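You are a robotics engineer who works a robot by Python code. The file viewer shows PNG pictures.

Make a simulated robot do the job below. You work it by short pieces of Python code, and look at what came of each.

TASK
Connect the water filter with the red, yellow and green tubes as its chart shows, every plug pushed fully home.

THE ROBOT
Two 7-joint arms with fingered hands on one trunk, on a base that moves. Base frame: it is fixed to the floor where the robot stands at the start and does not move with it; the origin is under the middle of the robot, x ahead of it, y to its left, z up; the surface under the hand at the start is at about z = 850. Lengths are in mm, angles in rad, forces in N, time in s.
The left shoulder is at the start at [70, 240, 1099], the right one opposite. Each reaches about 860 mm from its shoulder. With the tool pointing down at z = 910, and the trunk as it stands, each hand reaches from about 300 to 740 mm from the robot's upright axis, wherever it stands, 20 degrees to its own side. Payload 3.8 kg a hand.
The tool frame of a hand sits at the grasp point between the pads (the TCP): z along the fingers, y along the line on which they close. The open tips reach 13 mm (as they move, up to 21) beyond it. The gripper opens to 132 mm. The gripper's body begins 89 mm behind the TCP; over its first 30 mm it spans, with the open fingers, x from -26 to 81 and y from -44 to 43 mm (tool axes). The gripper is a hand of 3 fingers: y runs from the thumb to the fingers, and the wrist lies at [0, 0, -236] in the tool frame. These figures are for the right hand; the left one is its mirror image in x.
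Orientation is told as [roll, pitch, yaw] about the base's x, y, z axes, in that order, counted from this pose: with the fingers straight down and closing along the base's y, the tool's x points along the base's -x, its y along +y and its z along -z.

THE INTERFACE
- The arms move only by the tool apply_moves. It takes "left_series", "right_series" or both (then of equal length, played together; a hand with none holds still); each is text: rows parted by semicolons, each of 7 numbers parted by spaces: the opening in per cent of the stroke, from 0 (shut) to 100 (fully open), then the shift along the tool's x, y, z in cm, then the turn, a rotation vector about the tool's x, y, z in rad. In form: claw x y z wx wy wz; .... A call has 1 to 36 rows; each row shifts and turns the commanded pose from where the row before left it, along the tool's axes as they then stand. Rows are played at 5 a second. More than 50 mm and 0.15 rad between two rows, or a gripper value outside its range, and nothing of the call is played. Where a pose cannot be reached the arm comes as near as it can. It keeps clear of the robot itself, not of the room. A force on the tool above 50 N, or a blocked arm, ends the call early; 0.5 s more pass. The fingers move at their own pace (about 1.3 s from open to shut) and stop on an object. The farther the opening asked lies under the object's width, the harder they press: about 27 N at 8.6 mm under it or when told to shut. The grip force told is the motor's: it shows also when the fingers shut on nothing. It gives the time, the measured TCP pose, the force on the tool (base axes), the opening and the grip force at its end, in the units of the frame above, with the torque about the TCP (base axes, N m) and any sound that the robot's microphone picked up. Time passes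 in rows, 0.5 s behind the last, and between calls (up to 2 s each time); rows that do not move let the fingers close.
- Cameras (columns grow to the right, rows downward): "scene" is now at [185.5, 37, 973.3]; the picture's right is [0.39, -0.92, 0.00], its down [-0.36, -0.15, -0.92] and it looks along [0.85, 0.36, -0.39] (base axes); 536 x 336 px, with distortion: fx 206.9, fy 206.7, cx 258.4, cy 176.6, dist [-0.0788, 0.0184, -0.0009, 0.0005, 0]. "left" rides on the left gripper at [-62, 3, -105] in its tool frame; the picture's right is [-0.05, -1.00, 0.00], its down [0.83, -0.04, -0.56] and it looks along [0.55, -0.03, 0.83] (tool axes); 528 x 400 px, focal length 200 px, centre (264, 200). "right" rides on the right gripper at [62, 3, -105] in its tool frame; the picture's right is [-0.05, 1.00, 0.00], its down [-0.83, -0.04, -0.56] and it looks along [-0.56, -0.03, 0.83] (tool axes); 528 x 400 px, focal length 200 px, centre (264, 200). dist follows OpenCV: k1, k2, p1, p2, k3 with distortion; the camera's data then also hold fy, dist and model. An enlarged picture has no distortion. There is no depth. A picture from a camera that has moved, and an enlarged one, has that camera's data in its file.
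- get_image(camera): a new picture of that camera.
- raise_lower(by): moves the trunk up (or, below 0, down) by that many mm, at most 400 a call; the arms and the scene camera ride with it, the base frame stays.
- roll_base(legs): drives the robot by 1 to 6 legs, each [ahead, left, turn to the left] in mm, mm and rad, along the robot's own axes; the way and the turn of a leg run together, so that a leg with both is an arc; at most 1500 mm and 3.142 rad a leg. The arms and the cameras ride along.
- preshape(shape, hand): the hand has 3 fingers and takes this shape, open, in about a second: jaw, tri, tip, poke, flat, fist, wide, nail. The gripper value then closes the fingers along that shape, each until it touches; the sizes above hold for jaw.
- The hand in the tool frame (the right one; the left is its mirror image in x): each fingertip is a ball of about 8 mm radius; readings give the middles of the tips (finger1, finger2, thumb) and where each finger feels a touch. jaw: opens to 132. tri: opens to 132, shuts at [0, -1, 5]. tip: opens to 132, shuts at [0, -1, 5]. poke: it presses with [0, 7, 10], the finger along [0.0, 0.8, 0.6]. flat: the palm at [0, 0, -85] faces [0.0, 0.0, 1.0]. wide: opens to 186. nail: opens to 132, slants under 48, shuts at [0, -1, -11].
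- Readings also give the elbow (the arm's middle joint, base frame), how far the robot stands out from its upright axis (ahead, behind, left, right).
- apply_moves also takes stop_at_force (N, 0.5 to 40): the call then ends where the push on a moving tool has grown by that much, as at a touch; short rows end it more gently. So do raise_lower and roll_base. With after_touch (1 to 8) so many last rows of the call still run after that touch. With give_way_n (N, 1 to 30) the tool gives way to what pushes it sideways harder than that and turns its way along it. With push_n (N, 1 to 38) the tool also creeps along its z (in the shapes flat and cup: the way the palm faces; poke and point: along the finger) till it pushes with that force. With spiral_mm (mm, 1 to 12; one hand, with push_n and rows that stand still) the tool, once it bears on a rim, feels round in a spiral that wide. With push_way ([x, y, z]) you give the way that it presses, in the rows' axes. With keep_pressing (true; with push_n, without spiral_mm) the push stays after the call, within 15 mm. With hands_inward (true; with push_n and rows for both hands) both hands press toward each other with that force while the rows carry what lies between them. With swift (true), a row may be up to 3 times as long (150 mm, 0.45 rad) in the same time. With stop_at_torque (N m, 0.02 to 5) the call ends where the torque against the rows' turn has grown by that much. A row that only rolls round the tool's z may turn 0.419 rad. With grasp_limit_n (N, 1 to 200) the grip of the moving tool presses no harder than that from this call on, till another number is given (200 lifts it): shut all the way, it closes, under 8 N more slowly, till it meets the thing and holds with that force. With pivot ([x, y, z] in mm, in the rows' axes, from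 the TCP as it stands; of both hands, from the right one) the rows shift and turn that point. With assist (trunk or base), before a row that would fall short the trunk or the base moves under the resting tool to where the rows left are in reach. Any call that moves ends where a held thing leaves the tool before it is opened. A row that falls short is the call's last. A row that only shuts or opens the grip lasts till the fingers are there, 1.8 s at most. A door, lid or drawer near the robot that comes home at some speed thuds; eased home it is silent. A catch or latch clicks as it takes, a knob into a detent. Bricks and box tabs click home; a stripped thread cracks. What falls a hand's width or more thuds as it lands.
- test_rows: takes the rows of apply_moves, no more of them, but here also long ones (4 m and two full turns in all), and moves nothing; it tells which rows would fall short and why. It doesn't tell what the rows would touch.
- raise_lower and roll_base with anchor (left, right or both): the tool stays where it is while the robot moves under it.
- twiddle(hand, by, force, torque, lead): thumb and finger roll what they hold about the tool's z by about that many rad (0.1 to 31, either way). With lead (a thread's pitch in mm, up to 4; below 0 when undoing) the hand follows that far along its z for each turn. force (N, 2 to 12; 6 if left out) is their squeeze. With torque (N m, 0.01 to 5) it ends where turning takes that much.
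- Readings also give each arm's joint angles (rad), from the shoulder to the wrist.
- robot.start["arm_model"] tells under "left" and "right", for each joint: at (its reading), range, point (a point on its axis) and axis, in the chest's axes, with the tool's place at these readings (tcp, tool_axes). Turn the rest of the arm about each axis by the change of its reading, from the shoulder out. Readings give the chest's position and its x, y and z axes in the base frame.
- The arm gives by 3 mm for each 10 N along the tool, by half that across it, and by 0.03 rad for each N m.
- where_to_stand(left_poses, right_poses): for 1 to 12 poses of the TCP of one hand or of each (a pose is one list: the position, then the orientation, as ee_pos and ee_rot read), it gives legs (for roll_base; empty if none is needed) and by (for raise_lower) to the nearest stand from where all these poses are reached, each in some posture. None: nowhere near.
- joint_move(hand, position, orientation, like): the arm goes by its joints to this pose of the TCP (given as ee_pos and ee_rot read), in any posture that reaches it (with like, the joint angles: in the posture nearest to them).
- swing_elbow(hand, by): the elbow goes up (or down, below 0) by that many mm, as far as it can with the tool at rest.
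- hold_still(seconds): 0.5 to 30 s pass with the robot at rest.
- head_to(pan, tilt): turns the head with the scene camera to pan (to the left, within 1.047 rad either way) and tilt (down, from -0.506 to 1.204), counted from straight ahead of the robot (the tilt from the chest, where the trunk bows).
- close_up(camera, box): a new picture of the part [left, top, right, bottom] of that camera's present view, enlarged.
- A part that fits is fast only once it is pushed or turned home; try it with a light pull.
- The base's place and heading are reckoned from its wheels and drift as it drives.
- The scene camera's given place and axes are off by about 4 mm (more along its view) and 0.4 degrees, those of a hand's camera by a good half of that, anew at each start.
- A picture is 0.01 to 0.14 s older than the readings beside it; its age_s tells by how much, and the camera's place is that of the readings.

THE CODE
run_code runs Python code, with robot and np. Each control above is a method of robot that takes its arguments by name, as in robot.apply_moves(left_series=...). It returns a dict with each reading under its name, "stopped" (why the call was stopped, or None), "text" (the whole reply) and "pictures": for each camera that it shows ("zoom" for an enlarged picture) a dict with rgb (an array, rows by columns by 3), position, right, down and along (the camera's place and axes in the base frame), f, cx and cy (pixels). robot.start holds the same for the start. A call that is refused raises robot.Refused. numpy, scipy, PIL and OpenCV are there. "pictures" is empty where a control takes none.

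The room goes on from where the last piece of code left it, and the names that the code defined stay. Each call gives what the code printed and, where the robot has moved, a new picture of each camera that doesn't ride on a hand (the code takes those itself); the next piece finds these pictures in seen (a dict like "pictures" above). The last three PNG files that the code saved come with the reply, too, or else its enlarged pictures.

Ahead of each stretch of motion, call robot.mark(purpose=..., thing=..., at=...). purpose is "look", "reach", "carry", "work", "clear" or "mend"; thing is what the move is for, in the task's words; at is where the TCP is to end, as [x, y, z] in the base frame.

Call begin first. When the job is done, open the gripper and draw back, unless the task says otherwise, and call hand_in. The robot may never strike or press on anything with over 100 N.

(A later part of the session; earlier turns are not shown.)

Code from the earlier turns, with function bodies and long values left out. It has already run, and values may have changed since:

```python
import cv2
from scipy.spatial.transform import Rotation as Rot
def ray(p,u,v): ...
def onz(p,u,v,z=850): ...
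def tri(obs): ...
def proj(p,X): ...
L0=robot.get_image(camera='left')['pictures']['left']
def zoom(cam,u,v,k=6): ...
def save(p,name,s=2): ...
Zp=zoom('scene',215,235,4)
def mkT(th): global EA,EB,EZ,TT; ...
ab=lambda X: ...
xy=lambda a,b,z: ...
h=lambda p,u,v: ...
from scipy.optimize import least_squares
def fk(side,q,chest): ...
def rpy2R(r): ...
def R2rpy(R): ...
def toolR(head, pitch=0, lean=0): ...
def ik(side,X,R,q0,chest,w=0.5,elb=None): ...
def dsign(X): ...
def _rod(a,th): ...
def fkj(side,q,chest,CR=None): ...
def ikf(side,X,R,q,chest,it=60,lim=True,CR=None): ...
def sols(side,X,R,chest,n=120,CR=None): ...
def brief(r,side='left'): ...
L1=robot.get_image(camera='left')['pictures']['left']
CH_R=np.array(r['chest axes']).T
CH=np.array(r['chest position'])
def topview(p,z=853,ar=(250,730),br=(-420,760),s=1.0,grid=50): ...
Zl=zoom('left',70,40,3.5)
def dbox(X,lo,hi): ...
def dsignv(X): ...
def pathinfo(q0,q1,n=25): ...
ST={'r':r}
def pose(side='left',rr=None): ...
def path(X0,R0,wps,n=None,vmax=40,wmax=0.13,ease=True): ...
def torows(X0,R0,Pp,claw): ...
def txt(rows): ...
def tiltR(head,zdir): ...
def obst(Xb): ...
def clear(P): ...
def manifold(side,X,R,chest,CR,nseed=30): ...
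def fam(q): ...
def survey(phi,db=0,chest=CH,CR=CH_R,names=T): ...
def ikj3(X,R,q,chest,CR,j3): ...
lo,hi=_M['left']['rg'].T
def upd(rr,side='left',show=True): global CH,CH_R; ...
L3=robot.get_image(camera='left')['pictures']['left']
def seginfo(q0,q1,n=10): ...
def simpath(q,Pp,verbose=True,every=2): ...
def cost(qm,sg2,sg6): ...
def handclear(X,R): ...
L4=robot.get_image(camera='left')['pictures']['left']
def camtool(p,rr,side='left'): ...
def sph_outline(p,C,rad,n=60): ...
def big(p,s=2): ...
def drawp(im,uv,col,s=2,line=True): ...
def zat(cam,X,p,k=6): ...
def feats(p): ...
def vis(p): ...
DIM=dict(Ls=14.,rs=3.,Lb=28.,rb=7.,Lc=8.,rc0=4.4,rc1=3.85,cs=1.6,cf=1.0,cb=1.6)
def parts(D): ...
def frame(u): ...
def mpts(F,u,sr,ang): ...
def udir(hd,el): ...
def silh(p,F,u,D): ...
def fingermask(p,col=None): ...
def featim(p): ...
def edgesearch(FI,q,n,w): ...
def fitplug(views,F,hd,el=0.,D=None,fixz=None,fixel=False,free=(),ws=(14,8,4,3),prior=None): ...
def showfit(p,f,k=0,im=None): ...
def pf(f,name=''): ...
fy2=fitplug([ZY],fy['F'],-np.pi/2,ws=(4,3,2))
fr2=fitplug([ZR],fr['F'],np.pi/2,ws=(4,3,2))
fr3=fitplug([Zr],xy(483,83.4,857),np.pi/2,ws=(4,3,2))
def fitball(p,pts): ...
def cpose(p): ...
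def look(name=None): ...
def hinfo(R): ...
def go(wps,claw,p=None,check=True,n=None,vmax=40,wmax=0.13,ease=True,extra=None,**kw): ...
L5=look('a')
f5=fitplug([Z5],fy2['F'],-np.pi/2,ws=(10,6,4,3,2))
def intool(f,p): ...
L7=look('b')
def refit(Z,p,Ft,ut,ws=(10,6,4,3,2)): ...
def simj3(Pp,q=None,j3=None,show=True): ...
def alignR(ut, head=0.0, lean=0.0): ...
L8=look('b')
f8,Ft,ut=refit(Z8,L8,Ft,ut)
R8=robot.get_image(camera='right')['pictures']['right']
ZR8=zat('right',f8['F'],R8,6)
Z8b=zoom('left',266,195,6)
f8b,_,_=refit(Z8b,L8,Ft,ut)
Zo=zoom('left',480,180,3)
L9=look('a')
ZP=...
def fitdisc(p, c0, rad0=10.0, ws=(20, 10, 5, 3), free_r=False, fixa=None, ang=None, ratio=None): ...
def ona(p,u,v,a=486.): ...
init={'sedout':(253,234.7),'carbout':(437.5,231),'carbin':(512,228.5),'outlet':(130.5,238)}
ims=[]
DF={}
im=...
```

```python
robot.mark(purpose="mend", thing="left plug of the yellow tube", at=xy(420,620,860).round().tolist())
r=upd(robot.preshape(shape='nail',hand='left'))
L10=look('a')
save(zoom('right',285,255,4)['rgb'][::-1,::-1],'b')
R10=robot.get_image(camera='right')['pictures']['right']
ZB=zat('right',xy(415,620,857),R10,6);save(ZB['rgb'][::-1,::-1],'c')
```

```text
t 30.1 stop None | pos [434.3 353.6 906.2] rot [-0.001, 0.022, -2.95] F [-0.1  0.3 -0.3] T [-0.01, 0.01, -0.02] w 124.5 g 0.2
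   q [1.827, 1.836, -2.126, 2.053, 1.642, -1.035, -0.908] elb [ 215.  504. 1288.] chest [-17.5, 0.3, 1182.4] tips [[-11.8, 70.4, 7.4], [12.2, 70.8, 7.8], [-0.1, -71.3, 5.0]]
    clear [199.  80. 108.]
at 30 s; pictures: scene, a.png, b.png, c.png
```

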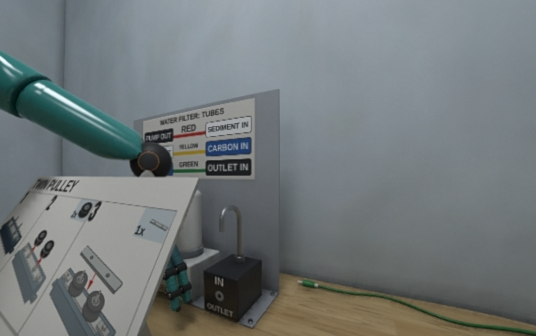

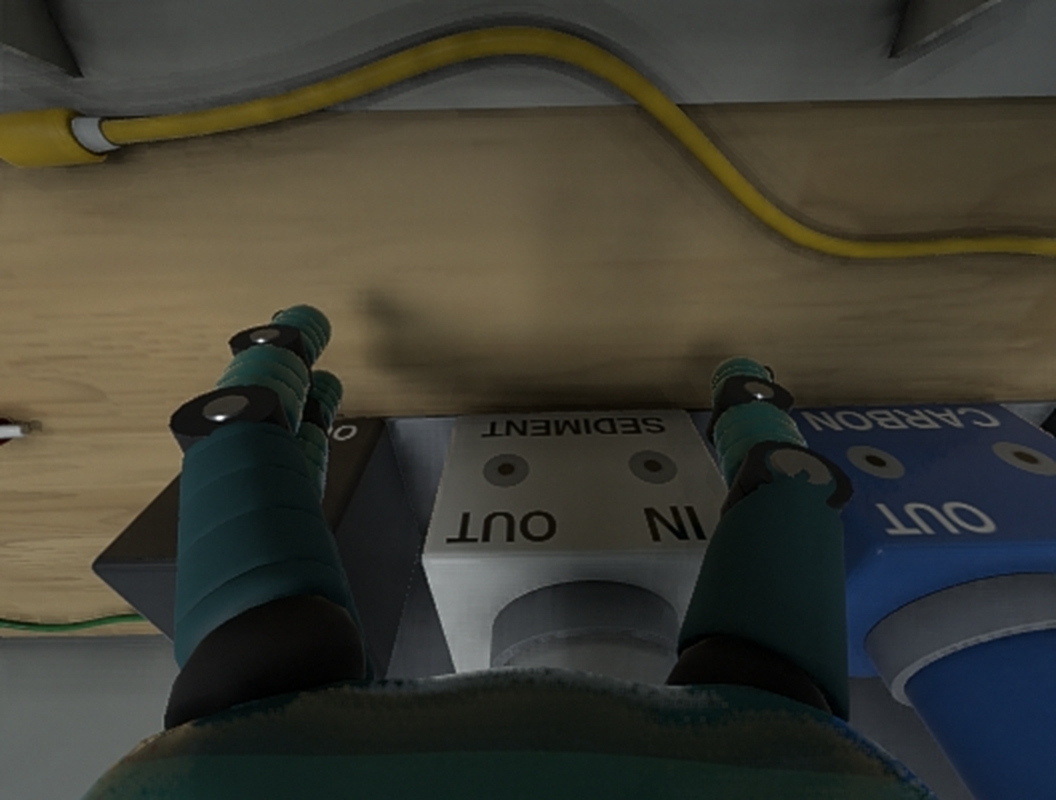

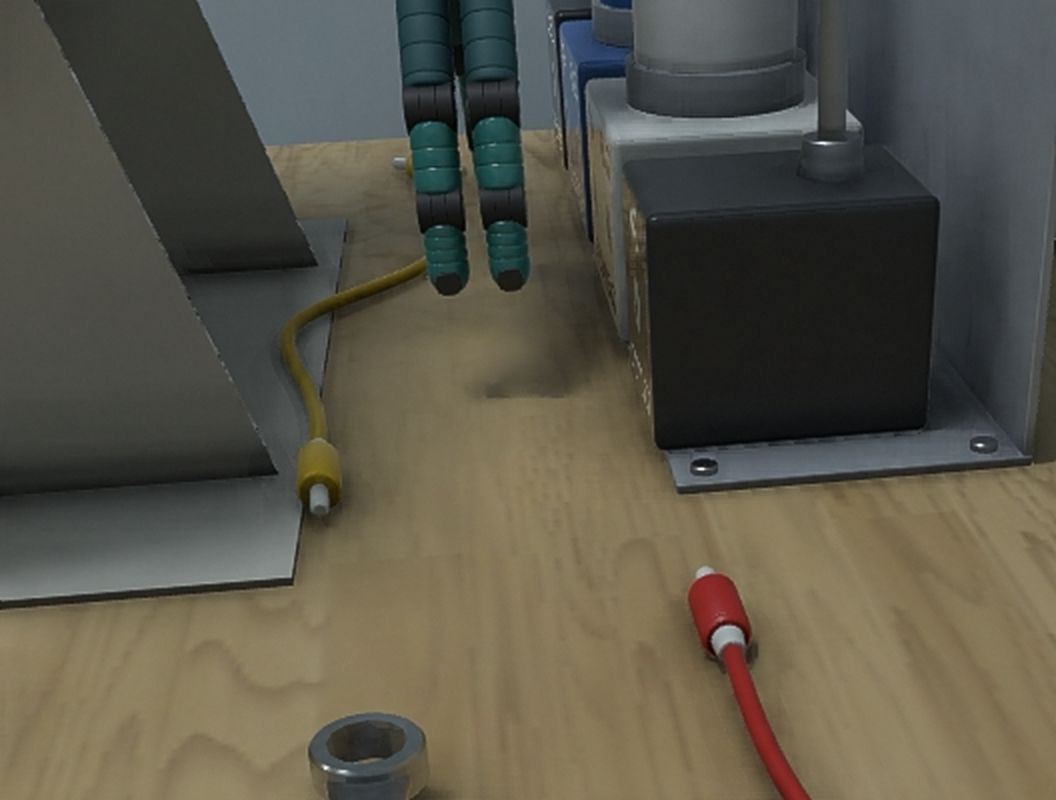

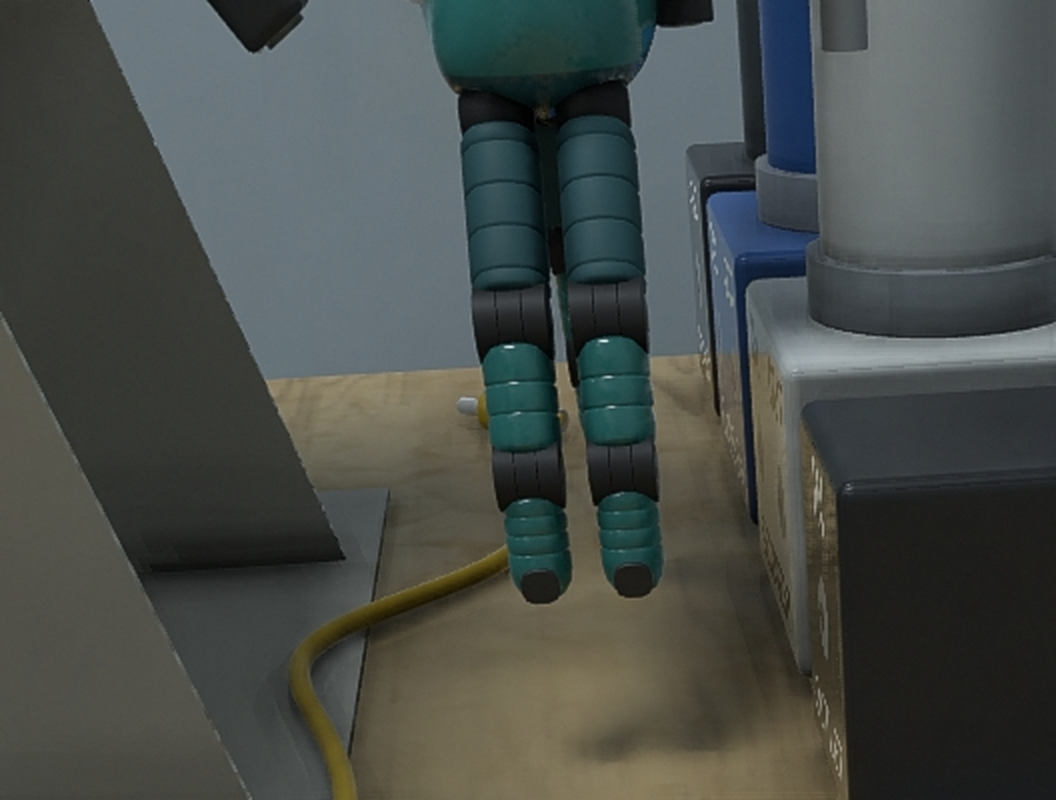

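```python
ZP['sedin']=zoom('left',326,233,6)
print('B tip',ab(onz(ZB,(1056-457)/2,(800-406)/2,856)),'B collar?',ab(onz(ZB,(1056-565)/2,(800-418)/2,856)))
c0=ona(L10,326.5,233);x,e,n,uv=fitdisc(ZP['sedin'],c0,9.6,ws=(12,6,3,2),free_r=True,fixa=486);DF['sedin']=x;print(x)
for k in ZP:
    c=DF[k];o=ab(ZP[k]['position']);print(k,(o+(c[:3]-o)*9/c[3]).round(1))
def best(X,R,j3s=(-2.4,-2.0,-1.5,-1.0,-0.6,-0.3,0.0,0.3),seed=None):
    q=np.array(ST['r']['left_joint angles'])
    hd=np.degrees(np.arctan2(R[:,0]@EB,R[:,0]@EA));hd=hd+360 if hd<-135 else hd
    for j3 in j3s:
        q,e,P=ikj3(X,R,[-0.3-j3,1.9,j3,1.6,2.0,-0.9,-1.5+np.radians(hd)],CH,CH_R,j3)
        print('  ',q.round(2),round(e,1),ab(P[3]).round(),clear(P).round(),round(np.minimum(q-lo,hi-q).min(),2))
for a,b,hd in((410,620,170),(412,512,90),(372,115,-90)):
    print(a,b,hd);best(xy(a,b,849),toolR(hd))
```

```text
B tip [388.609 621.538 856.   ] B collar? [427.779 595.245 856.   ]
[486.    402.318 887.59    9.594]
sedout [479.2 342.8 895.1]
carbout [477.5 483.5 895.3]
carbin [476.7 539.1 895.5]
outlet [479.5 247.8 895.9]
sedin [478.7 399.3 895. ]
410 620 170
   [ 1.61  1.87 -2.4   1.33  2.25 -0.84  1.04] 0.0 [ 198.  517. 1270.] [196.  47. 115.] 0.17
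   [ 1.24  1.89 -2.    1.34  2.22 -0.86  1.07] 0.0 [ 193.  521. 1266.] [196.  46. 115.] 0.57
   [ 0.76  1.89 -1.5   1.35  2.21 -0.88  1.08] 0.0 [ 189.  523. 1262.] [196.  45. 115.] 0.65
   [ 0.28  1.88 -1.    1.34  2.2  -0.9   1.1 ] 0.0 [ 184.  526. 1257.] [196.  45. 115.] 0.66
   [-0.08  1.86 -0.6   1.32  2.16 -0.92  1.12] 0.0 [ 178.  529. 1251.] [196.  44. 115.] 0.7
   [-0.31  1.81 -0.3   1.31  2.08 -0.97  1.16] 0.0 [ 169.  534. 1241.] [196.  43. 115.] 0.75
   [-0.42  1.68  0.    1.3   1.86 -1.11  1.22] 0.0 [ 149.  545. 1210.] [196.  41. 115.] 0.73
   [-1.23  2.06  0.3   1.24  2.53 -0.8   0.94] 0.0 [ 211.  503. 1275.] [193.  47. 115.] -0.08
412 512 90
   [ 1.8   1.94 -2.4   1.71  1.83 -0.85  0.17] 0.0 [ 181.  522. 1275.] [211.  35.  96.] 0.17
   [ 1.4   1.94 -2.    1.73  1.86 -0.85  0.17] 0.1 [ 182.  522. 1276.] [211.  35.  96.] 0.57
   [ 0.9   1.94 -1.5   1.73  1.89 -0.84  0.16] 0.0 [ 182.  522. 1276.] [211.  35.  96.] 0.63
   [ 0.39  1.94 -1.    1.72  1.92 -0.84  0.16] 0.0 [ 182.  521. 1276.] [211.  35.  96.] 0.63
   [-0.01  1.94 -0.6   1.7   1.95 -0.83  0.16] 0.1 [ 183.  520. 1277.] [212.  35.  96.] 0.62
   [-0.32  1.95 -0.3   1.68  1.97 -0.83  0.15] 0.0 [ 184.  519. 1278.] [212.  36.  96.] 0.62
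   [-0.6   1.93  0.    1.66  1.96 -0.84  0.15] 1.0 [ 182.  520. 1275.] [210.  35.  98.] 0.55
   [-0.89  1.92  0.3   1.64  1.94 -0.85  0.16] 0.0 [ 179.  521. 1273.] [211.  34.  96.] 0.26
372 115 -90
   [ 2.05  0.97 -2.4   2.22  1.46 -0.63 -1.38] 0.0 [ 376.  290. 1328.] [173.  52.  63.] 0.17
   [ 1.74  1.15 -2.    2.24  1.39 -0.95 -1.44] 0.0 [ 374.  356. 1263.] [131.  52.  63.] 0.28
   [ 1.33  1.2  -1.5   2.24  1.33 -1.25 -1.51] 0.0 [ 360.  397. 1186.] [69. 47. 63.] 0.27
   [ 0.92  1.1  -1.    2.23  1.24 -1.56 -1.61] 0.1 [ 333.  411. 1097.] [ 3. 21. 63.] 0.28
   [ 0.63  0.86 -0.6   2.22  1.07 -1.9  -1.76] 0.0 [ 293.  391. 1002.] [ 3. 34. 63.] 0.1
   [ 0.46  0.5  -0.3   2.21  0.76 -2.23 -2.05] 0.0 [240. 326. 919.] [ 6. 30. 63.] -0.23
   [-0.69  3.7   0.    2.12  1.33  0.48 -0.79] 0.0 [ 250.   33. 1346.] [223.  46.  63.] -1.13
   [-0.76  3.24  0.3   2.12  2.79 -0.17 -2.45] 0.1 [ 305.  157. 1374.] [216.  45.  63.] -0.68
at 30 s; pictures: 088_zoom.png
```

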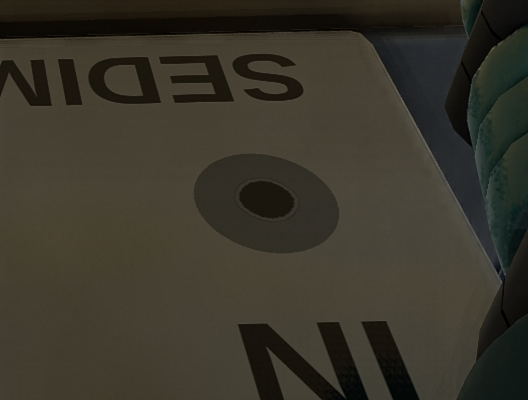

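```python
Zf=zoom('scene',100,130,2.6);im=big(Zf)
P=fkj('left',np.array(r['left_joint angles']),CH)[0]
d=(P[3]-P[5])/np.linalg.norm(P[3]-P[5])
for s_ in (0,40,80,120,160):
    C=P[5]+d*s_;v=C-Zf['position'];n=np.cross(d,v);n/=np.linalg.norm(n)
    for k in (-40,-30,-20,0,20,30,40):drawp(im,proj(Zf,C+n*k),(255,0,0) if k else (255,255,0),line=False)
drawp(im,proj(Zf,[xy(321,134,1117),xy(321,555,1117)]),(0,255,0))
save(im,'a',1)
save(zoom('right',450,210,2.5)['rgb'][::-1,::-1],'b')
```

```text
at 30 s; pictures: a.png, b.png
```

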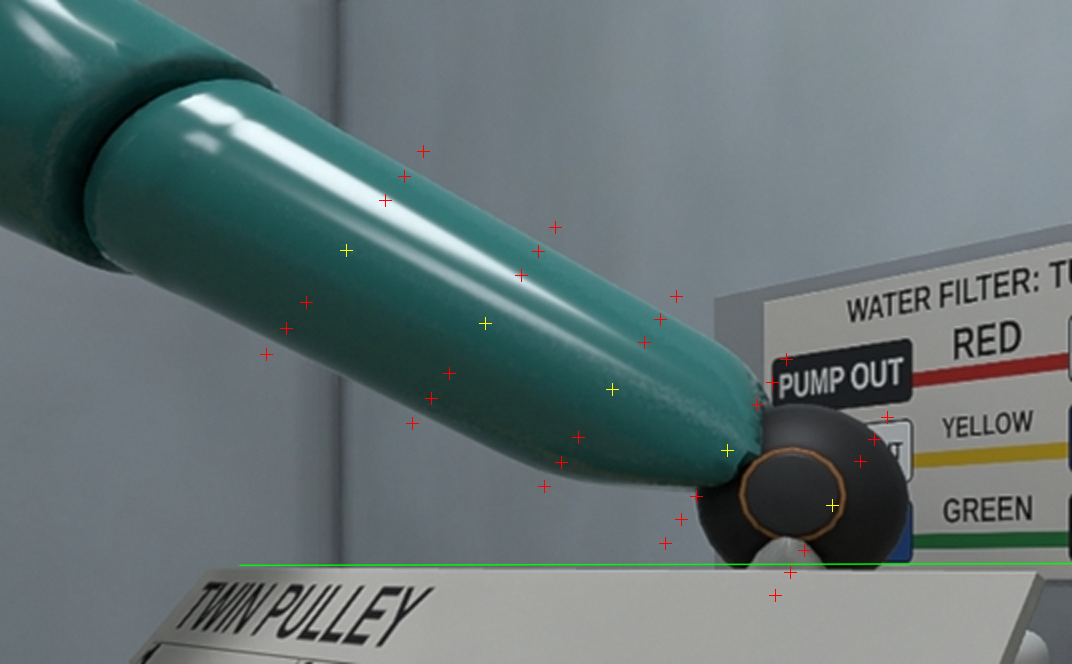

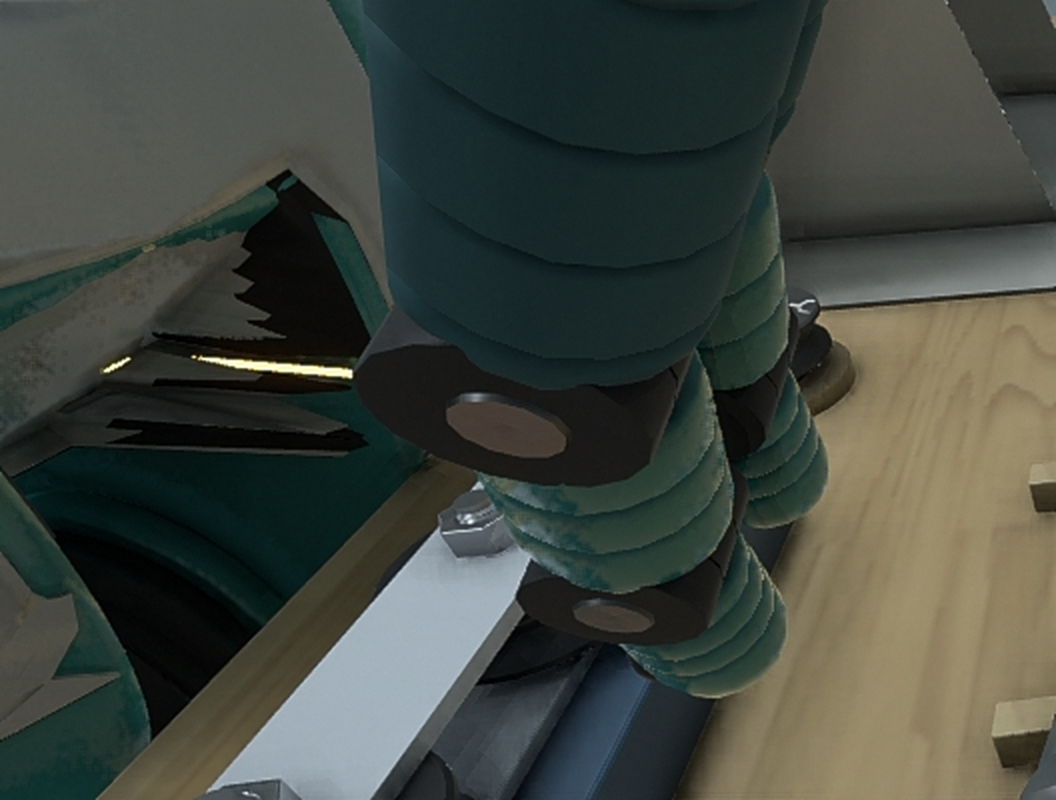

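```python
wps=[(xy(425,450,935),toolR(50)),(xy(425,590,925),toolR(140))]
Xc,Rc=cpose(L10);Pp=path(Xc,Rc,wps,vmax=30,wmax=0.128);print(len(Pp));q,mc=simj3(Pp)
assert mc.min()>70
r=go(wps,lambda n:np.maximum(np.linspace(85,-80,n),20),L10,vmax=30,wmax=0.128)
L11=look('a');Z11=zoom('left',266,165,3);save(Z11,'b')
save(zoom('right',285,278,6)['rgb'][::-1,::-1],'c')
```

```text
20
sim: end q [ 1.7   2.02 -2.13  1.46  1.96 -1.13  0.74] err 0.0 clear [201.  79. 103.] hand 56 margin 0.44
t 34.7 stop None | pos [427.7 590.9 926.4] rot [-0.001, -0.008, -0.424] F [0.7 0.8 0.7] T [0.0, 0.0, -0.04] w 25.9 g 0.1
   q [1.728, 2.033, -2.135, 1.449, 1.962, -1.138, 0.735] elb [ 159.  527. 1276.] chest [-16.7, -0.6, 1181.0] tips [[-12.4, 21.5, -10.5], [12.0, 20.9, -11.2], [0.6, -23.7, -12.0]]
    ["left joints allow a turn about the tool's z of: [3.665, -2.269]"]
    clear [229.  85. 110.]
at 35 s; pictures: scene, a.png, b.png, c.png
```

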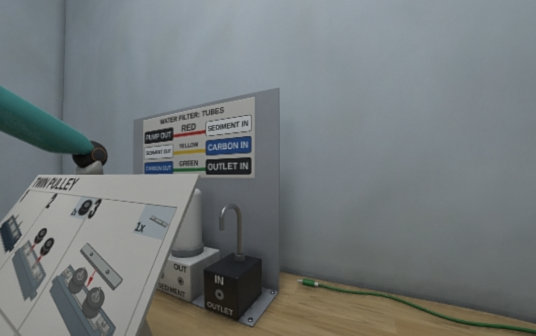

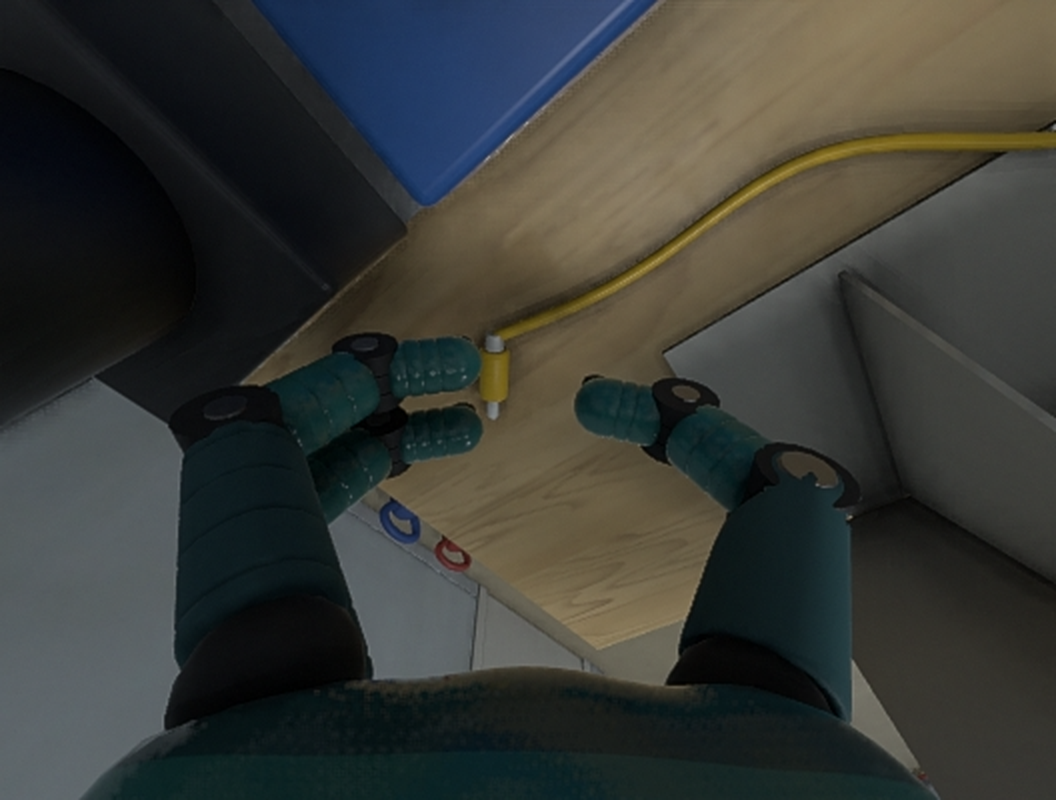

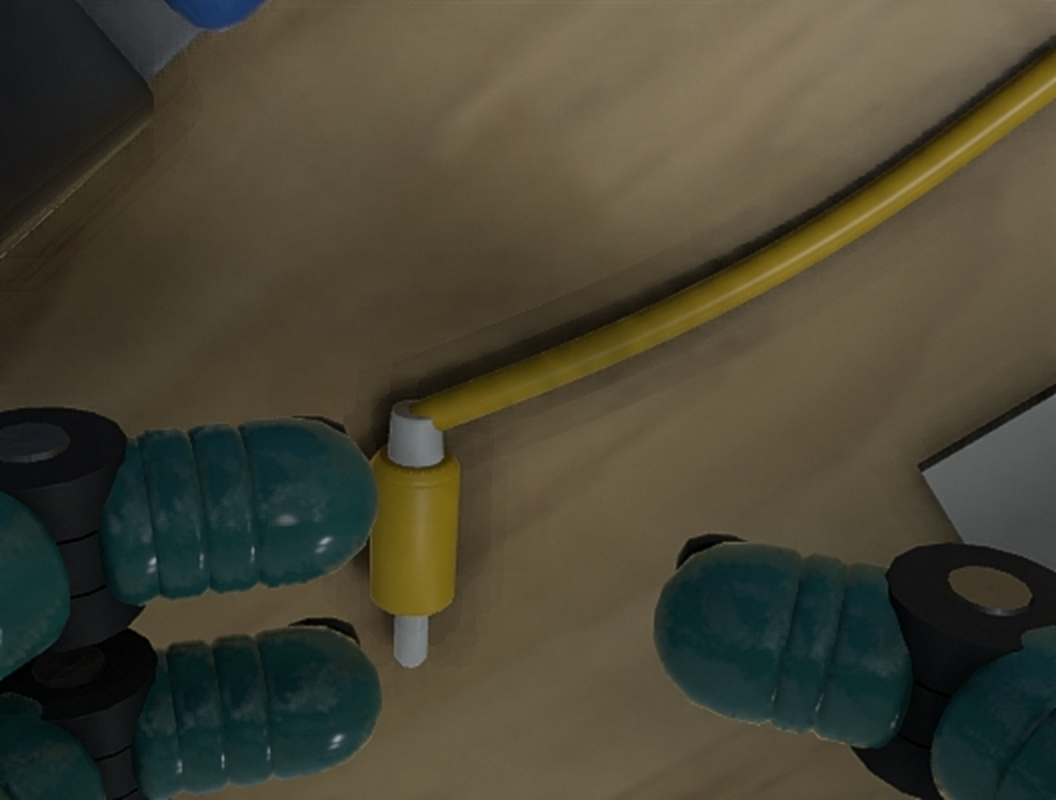

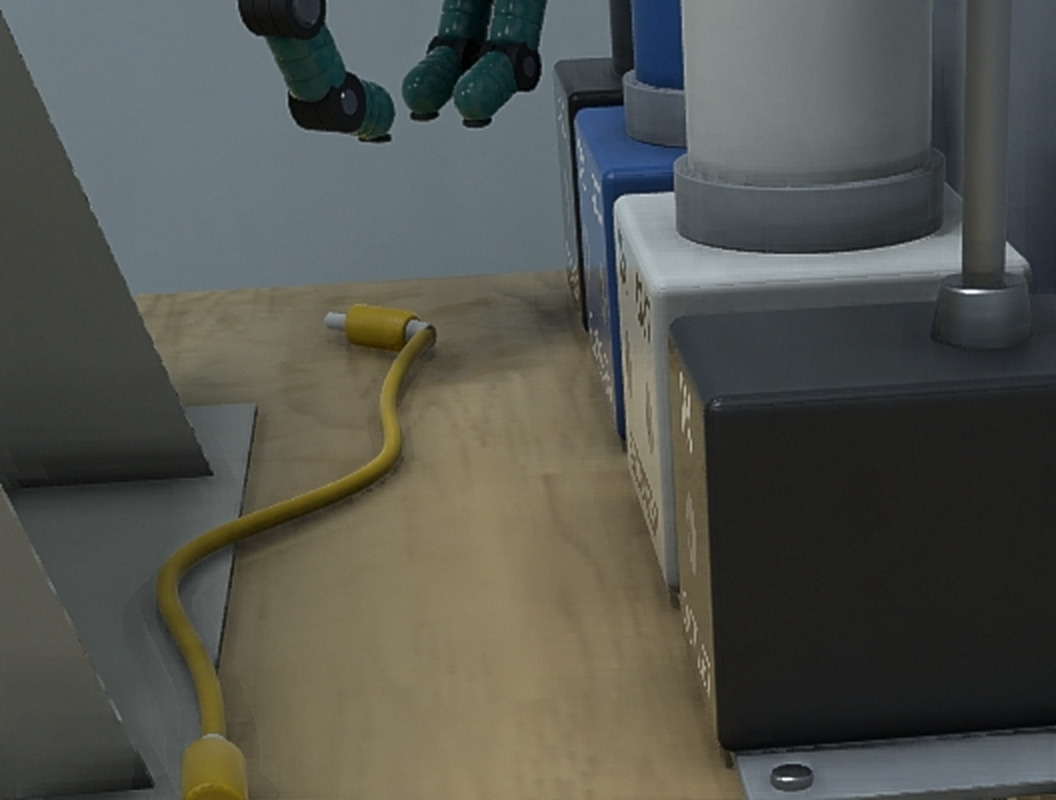

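```python
Z11b=zoom('left',247,188,6)
fB=fitplug([Z11b],onz(Z11,206,298,855),np.radians(138),ws=(14,8,4,3,2));pf(fB,'B');save(showfit(Z11b,fB),'a',1)
VW=dict(L0=L0,L1=L1,L3=L3,L4=L4,L5=L5,L7=L7,L9=L9,L11=L11);vn=list(VW)
OB=dict(sFR=dict(L0=(612,115),L1=(599,117),L3=(131,509),L4=(419,174),L5=(350,187),L7=(419,168)),
 sFL=dict(L0=(188,221),L1=(233,210),L11=(665,353)),screw=dict(L4=(787,24),L7=(844,168)),fFR=dict(L4=(748,62),L7=(795,184),L9=(183,422)),
 ring=dict(L1=(746,38),L4=(487,441),L5=(465,555)),ribL=dict(L0=(270,214),L1=(305,203),L9=(893,55),L11=(843,272)),ribR=dict(L0=(523,151),L1=(523,148),L9=(80,75)),
 pul=dict(L1=(684,229),L4=(148,347)))
obs=[] # point, view, direction, sigma(rad), range, kind
for n,d in OB.items():
    for v,(uu,vv) in d.items():obs.append((n,v,ray(*h(VW[v],uu,vv))[1],0.004,None,None))
def addr(n,v,X,kind):
    d=X-VW[v]['position'];obs.append((n,v,d/np.linalg.norm(d),0.001,np.linalg.norm(d),kind))
addr('red','L3',fr3['F'],0);addr('red','L4',fr2['F'],0);addr('yel','L4',fy2['F'],0);addr('yel','L5',f5['F'],0)
for k in DF:
    c=DF[k];o=ab(ZP[k]['position']);addr(k,'L9',xy(*(o+(c[:3]-o)*9/c[3])),1)
for k,(u,v) in dict(carbin=(422,266),carbout=(627,198),sedin=(951,92)).items():obs.append((k,'L1',ray(*h(Zl,u,v))[1],0.001,None,None))
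pn=sorted({o[0] for o in obs});X0={}
for n in pn:
    oo=[o for o in obs if o[0]==n];rr=[o for o in oo if o[4]]
    X0[n]=VW[rr[0][1]]['position']+rr[0][2]*rr[0][4] if rr else VW[oo[-1][1]]['position']+oo[-1][2]*(852-VW[oo[-1][1]]['position'][2])/oo[-1][2][2]
CP={v:cpose(VW[v]) for v in vn}
def bares(x,ztab=848.3):
    dl,om,ks=x[:3],x[3:6],x[6:8];pn_=x[8:8+6*len(vn)].reshape(-1,6);PT=dict(zip(pn,x[8+6*len(vn):].reshape(-1,3)));o=[dl/4,om/0.005,(ks-1)/0.1,(pn_[:,:3]/0.7).ravel(),(pn_[:,3:]/0.0015).ravel()]
    for n,v,d,sg,rg,kind in obs:
        i=vn.index(v);Rc=CP[v][1];c=VW[v]['position']+Rc@dl+pn_[i,:3];w=Rc@om+pn_[i,3:];dd=d+np.cross(w,d)
        t=PT[n]-c;L=np.linalg.norm(t);o.append((t/L-dd)/sg)
        if rg:o.append([(L/(rg*ks[kind])-1)/0.006])
    o.append([(PT['yel'][2]-ztab-7)/0.8,(PT['red'][2]-ztab-7)/0.8]+[(PT[k][2]-PT['sedout'][2])/0.2 for k in DF])
    return np.concatenate(o)
x0=np.r_[np.zeros(6),1,1,np.zeros(6*len(vn)),np.concatenate([X0[n] for n in pn])]
s=least_squares(bares,x0,loss='soft_l1',x_scale='jac');x=s.x
cov=np.linalg.pinv(s.jac.T@s.jac);print('delta',x[:3].round(2),np.sqrt(np.diag(cov))[:3].round(2),'omega deg',np.degrees(x[3:6]).round(2),'scales',x[6:8],np.sqrt(np.diag(cov))[6:8],'cost',s.cost,len(s.fun))
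print(x[8:8+6*len(vn)].reshape(-1,6)[:,:3].round(1))
for n,p in zip(pn,x[8+6*len(vn):].reshape(-1,3)):print(n,ab(p).round(1))
```

```text
B front [395.73 635.96 855.48] hd 139.40 el -0.16 res 0.12 [217]
delta [-4.05  0.01 -4.16] [1.07 0.9  0.95] omega deg [ 0.21 -0.09  0.02] scales [1.022 1.062] [0.006 0.012] cost 5.826513042609724 186
[[ 0.2 -0.1  0. ]
 [ 0.  -0.1 -0.1]
 [ 0.1 -0.  -0.1]
 [-0.  -0.2 -0.1]
 [-0.6  0.4  0.3]
 [ 0.1 -0.1  0. ]
 [ 0.1  0.2  0.2]
 [-0.1  0.   0. ]]
carbin [480.  552.5 892.7]
carbout [480.5 492.7 892.7]
fFR [487.8 174.9 849.1]
outlet [482.4 242.  892.7]
pul [239.9  59.7 885.8]
red [485.8  85.5 855.3]
ribL [350.2 466.4 850.8]
ribR [349.2 214.3 849.4]
ring [389.    0.6 871.1]
sFL [361.6 550.2 850.3]
sFR [358.7 130.6 847.1]
screw [496.  184.4 855.9]
sedin [481.2 402.9 892.6]
sedout [481.7 343.  892.7]
yel [412.2  58.2 855.1]
at 35 s; pictures: a.png
```

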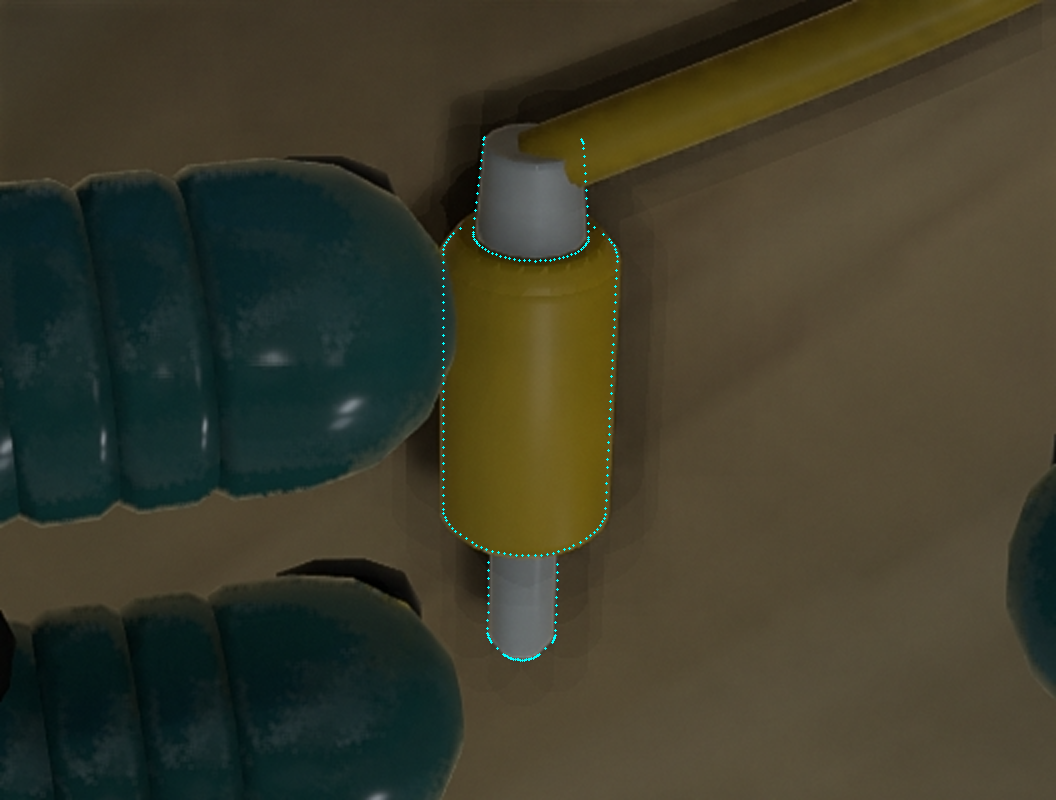

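```python
DL,OM=x[:3].copy(),x[3:6].copy();PT=dict(zip(pn,x[8+6*len(vn):].reshape(-1,3)))
for k in DIM:DIM[k]*=1.022
RD=9.55;ZT=848.4
def cal(p):
    if 'raw' in p:return p
    X,R=cpose(p);q=dict(p);q['raw']=(X,R);q['position']=p['position']+R@DL;W=Rot.from_rotvec(R@OM).as_matrix()
    for k in('right','down','along'):q[k]=W@p[k]
    return q
_cpose=cpose
def cpose(p):return p['raw'] if 'raw' in p else _cpose(p)
def look(name=None):
    p=cal(robot.get_image(camera='left')['pictures']['left'])
    if name:save(p,name)
    return p
def lz(u,v,k=6):return cal(zoom('left',u,v,k))
PORT={k:ab(PT[k]) for k in DF};PORT['pump']=PORT['carbin']+[-0.8,101,0];FH=0.44
L11=cal(L11);Z11b=cal(Z11b)
fB=fitplug([Z11b],fB['F'],fB['hd'],ws=(20,10,5,3,2));pf(fB,'B')
o,d=ray(*h(cal(L1),29,342));print('sign TL',ab(o+d*(1114-o[2])/d[2]));o,d=ray(*h(cal(L1),684,190));print('sign TR',ab(o+d*(1114-o[2])/d[2]))
def dsignv(X):
    X=np.atleast_2d(X);A=np.array([165,850.]);B=np.array([321,1116.]);az=X[:,[0,2]]
    t=np.clip((az-A)@(B-A)/((B-A)@(B-A)),0,1);d=np.linalg.norm(az-(A+t[:,None]*(B-A)),axis=1)
    return np.hypot(d,np.maximum(np.maximum(130-X[:,1],X[:,1]-551),0))
def clear(P):
    t=np.linspace(0,1,40)[:,None]
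    return np.array([obst(P[i]+t*(P[j]-P[i])).min() for i,j in ((1,3),(3,5),(5,7))])
hdB=np.degrees(fB['hd']);XB=fB['F']-21.3*fB['u'];XB[2]=ZT-0.5
for pit,ln in((0,0),(0,3),(0,-3),(3,0),(-3,0)):
    R=toolR(hdB,pit,ln);print(pit,ln,hinfo(R),end=' ');simj3([(XB,R)])
```

```text
B front [396.92 634.55 855.61] hd 139.38 el -0.30 res 0.12 [218]
sign TL [ 320.641  548.092 1114.   ]
sign TR [ 319.555  132.311 1114.   ]
0 0 head 139.38 pitch 0.00 lean(y up) 0.00 sim: end q [ 1.37  1.88 -2.13  1.32  2.24 -0.86  0.51] err 0.0 clear [193.  49. 120.] hand 120 margin 0.43
0 3 head 139.38 pitch 0.00 lean(y up) -3.00 sim: end q [ 1.35  1.84 -2.13  1.25  2.33 -0.92  0.44] err 0.0 clear [182.  53. 132.] hand 116 margin 0.43
0 -3 head 139.38 pitch 0.00 lean(y up) 3.00 sim: end q [ 1.39  1.91 -2.13  1.39  2.14 -0.8   0.59] err 0.0 clear [202.  44. 108.] hand 123 margin 0.43
3 0 head 139.38 pitch 3.00 lean(y up) 0.00 sim: end q [ 1.39  1.86 -2.13  1.32  2.17 -0.89  0.58] err 0.0 clear [188.  47. 123.] hand 116 margin 0.43
-3 0 head 139.38 pitch -3.00 lean(y up) 0.00 sim: end q [ 1.35  1.89 -2.13  1.32  2.32 -0.83  0.44] err 0.0 clear [197.  51. 118.] hand 124 margin 0.43
at 35 s; pictures: none, as the robot has not moved
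```

```python
Xh=XB.copy();Xh[2]=ZT+3.0
r=go([(np.r_[Xh[:2],885],toolR(hdB)),(Xh,toolR(hdB))],20,L11,vmax=18)
L12=look();Z12=lz(266,200,4)
f12=fitplug([Z12],fB['F'],fB['hd'],ws=(10,5,3,2));pf(f12);intool(f12,L12);Xc,Rc=cpose(L12);print(ab(Xc),hinfo(Rc))
im=showfit(Z12,f12)
for t in r['left_fingertips']:drawp(im,sph_outline(Z12,Xc+Rc@t,8),(255,0,0))
save(im,'a',1)
save(zoom('right',288,278,6)['rgb'][::-1,::-1],'c')
```

```text
t 36.3 stop None | pos [413.5 620.9 852.8] rot [0.0, 0.002, -0.447] F [-1.1  0.6  0.4] T [0.01, -0.03, 0.01] w 25.9 g 0.1
   q [1.548, 1.876, -2.313, 1.314, 2.246, -0.862, 0.501] elb [ 199.  516. 1270.] chest [-16.6, -0.6, 1181.0] tips [[-12.4, 21.5, -10.5], [12.0, 20.9, -11.2], [0.6, -23.7, -12.0]]
    ["left joints allow a turn about the tool's z of: [3.491, -2.443]"]
    clear [194.  51. 120.]
 front [395.89 633.45 855.87] hd 139.49 el -0.26 res 0.15 [229]
  in tool: front [21.3  -1.17 -5.82] yaw -0.35 pitch(up) -0.28
[412.752 620.393 850.033] head 139.15 pitch 0.02 lean(y up) -0.14
at 36 s; pictures: scene, a.png, c.png
```

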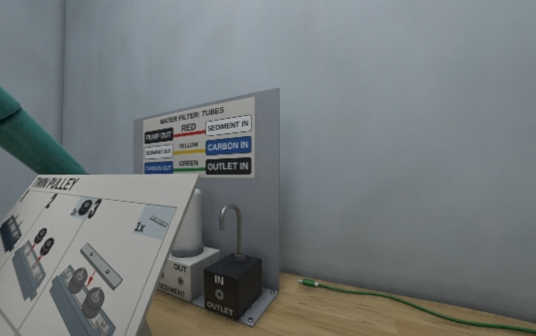

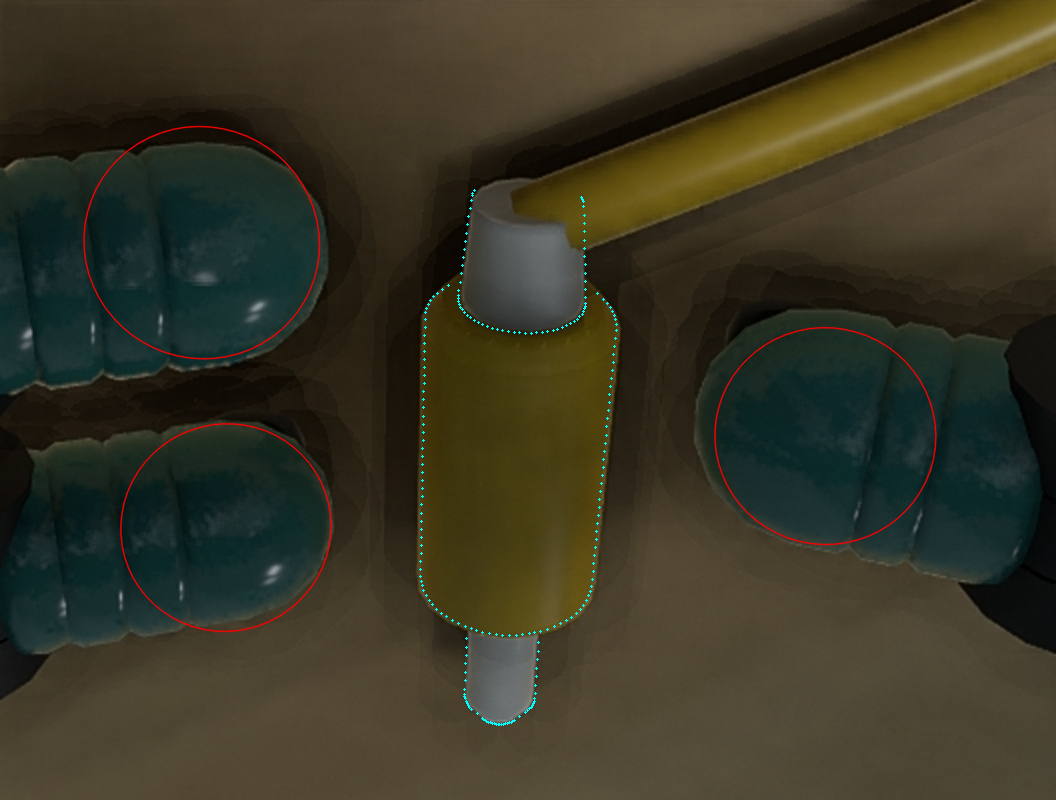

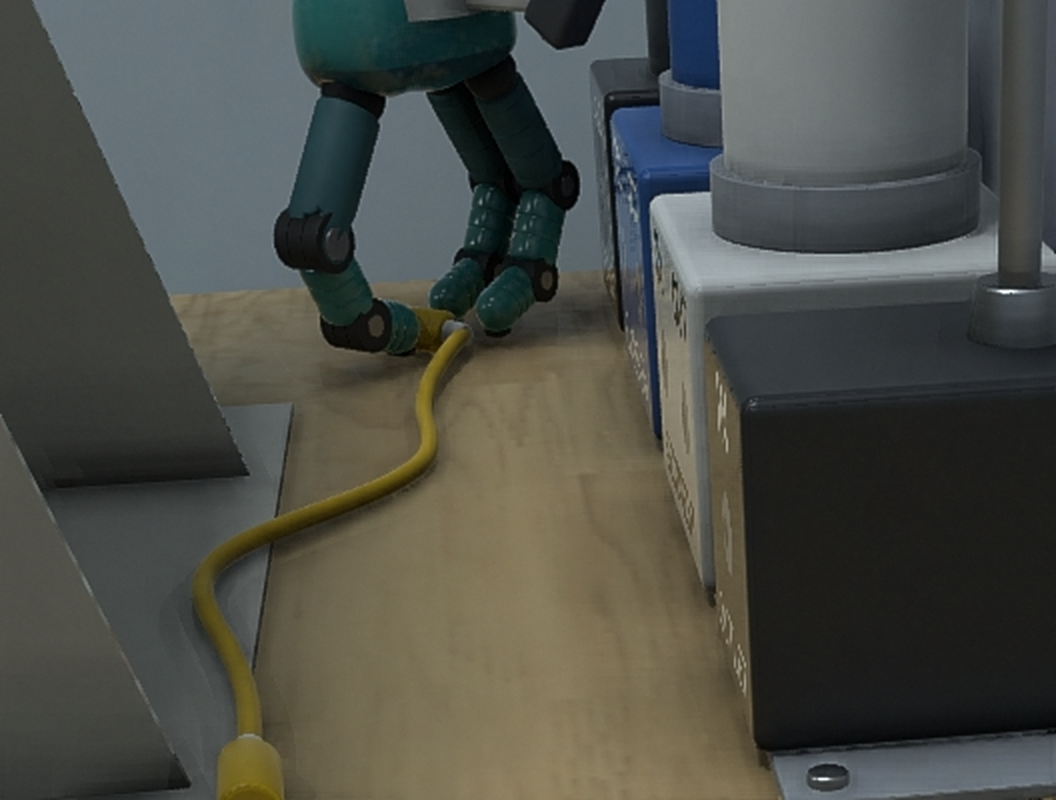

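```python
r=upd(robot.apply_moves(left_series='20 0 0 0 0 0 0; 20 0 0 0 0 0 0; 20 0 0 0 0 0 0',push_n=3))
r=upd(robot.apply_moves(left_series='0 0 0 0 0 0 0; 0 0 0 0 0 0 0',push_n=3,grasp_limit_n=5))
L13=look();Z13=lz(266,205,4.5)
Ft,ut=intool(f12,L12)
f13,Ft,ut=refit(Z13,L13,Ft+[0,0,-2],ut,ws=(20,10,5,3,2));Xc,Rc=cpose(L13);print(ab(Xc),hinfo(Rc))
save(showfit(Z13,f13),'a',1)
save(zoom('right',295,278,6)['rgb'][::-1,::-1],'c')
```

```text
t 37.3 stop None | pos [413.7 622.6 848.8] rot [0.0, 0.002, -0.447] F [ 1.  -0.5  0.2] T [0.0, 0.0, -0.02] w 25.9 g 0.1
   q [1.538, 1.869, -2.316, 1.312, 2.255, -0.852, 0.497] elb [ 199.  517. 1266.] chest [-16.6, -0.6, 1181.0] tips [[-12.4, 21.5, -10.5], [12.0, 20.9, -11.2], [0.6, -23.7, -12.0]]
    ["left joints allow a turn about the tool's z of: [3.491, -2.443]"]
    clear [192.  49. 120.]
t 39.4 stop None | pos [414.3 623.1 848.4] rot [0.0, 0.002, -0.447] F [ 0.3 -0.1  2. ] T [-0.01, 0.01, -0.03] w 6.7 g 5.4
   q [1.536, 1.868, -2.316, 1.312, 2.258, -0.848, 0.496] elb [ 202.  518. 1266.] chest [-16.7, -0.8, 1181.0] tips [[-12.9, 7.9, -9.4], [11.9, 11.2, -10.7], [0.0, -15.3, -11.8]]
    ['left_touch: [[-6.4, 3.8, -10.9], [10.6, 4.9, -11.2], [0.8, -8.9, -12.5]]', "left joints allow a turn about the tool's z of: [3.491, -2.443]"]
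    clear [192.  49. 120.]
  in tool: front [21.3  -1.17 -5.82] yaw -0.35 pitch(up) -0.28
 front [396.08 632.46 854.68] hd 142.49 el -0.53 res 0.22 [183]
  in tool: front [20.96 -3.14 -9.17] yaw -3.28 pitch(up) -0.54
[414.005 621.15  845.511] head 139.22 pitch 0.01 lean(y up) 0.00
at 39 s; pictures: scene, a.png, c.png
```

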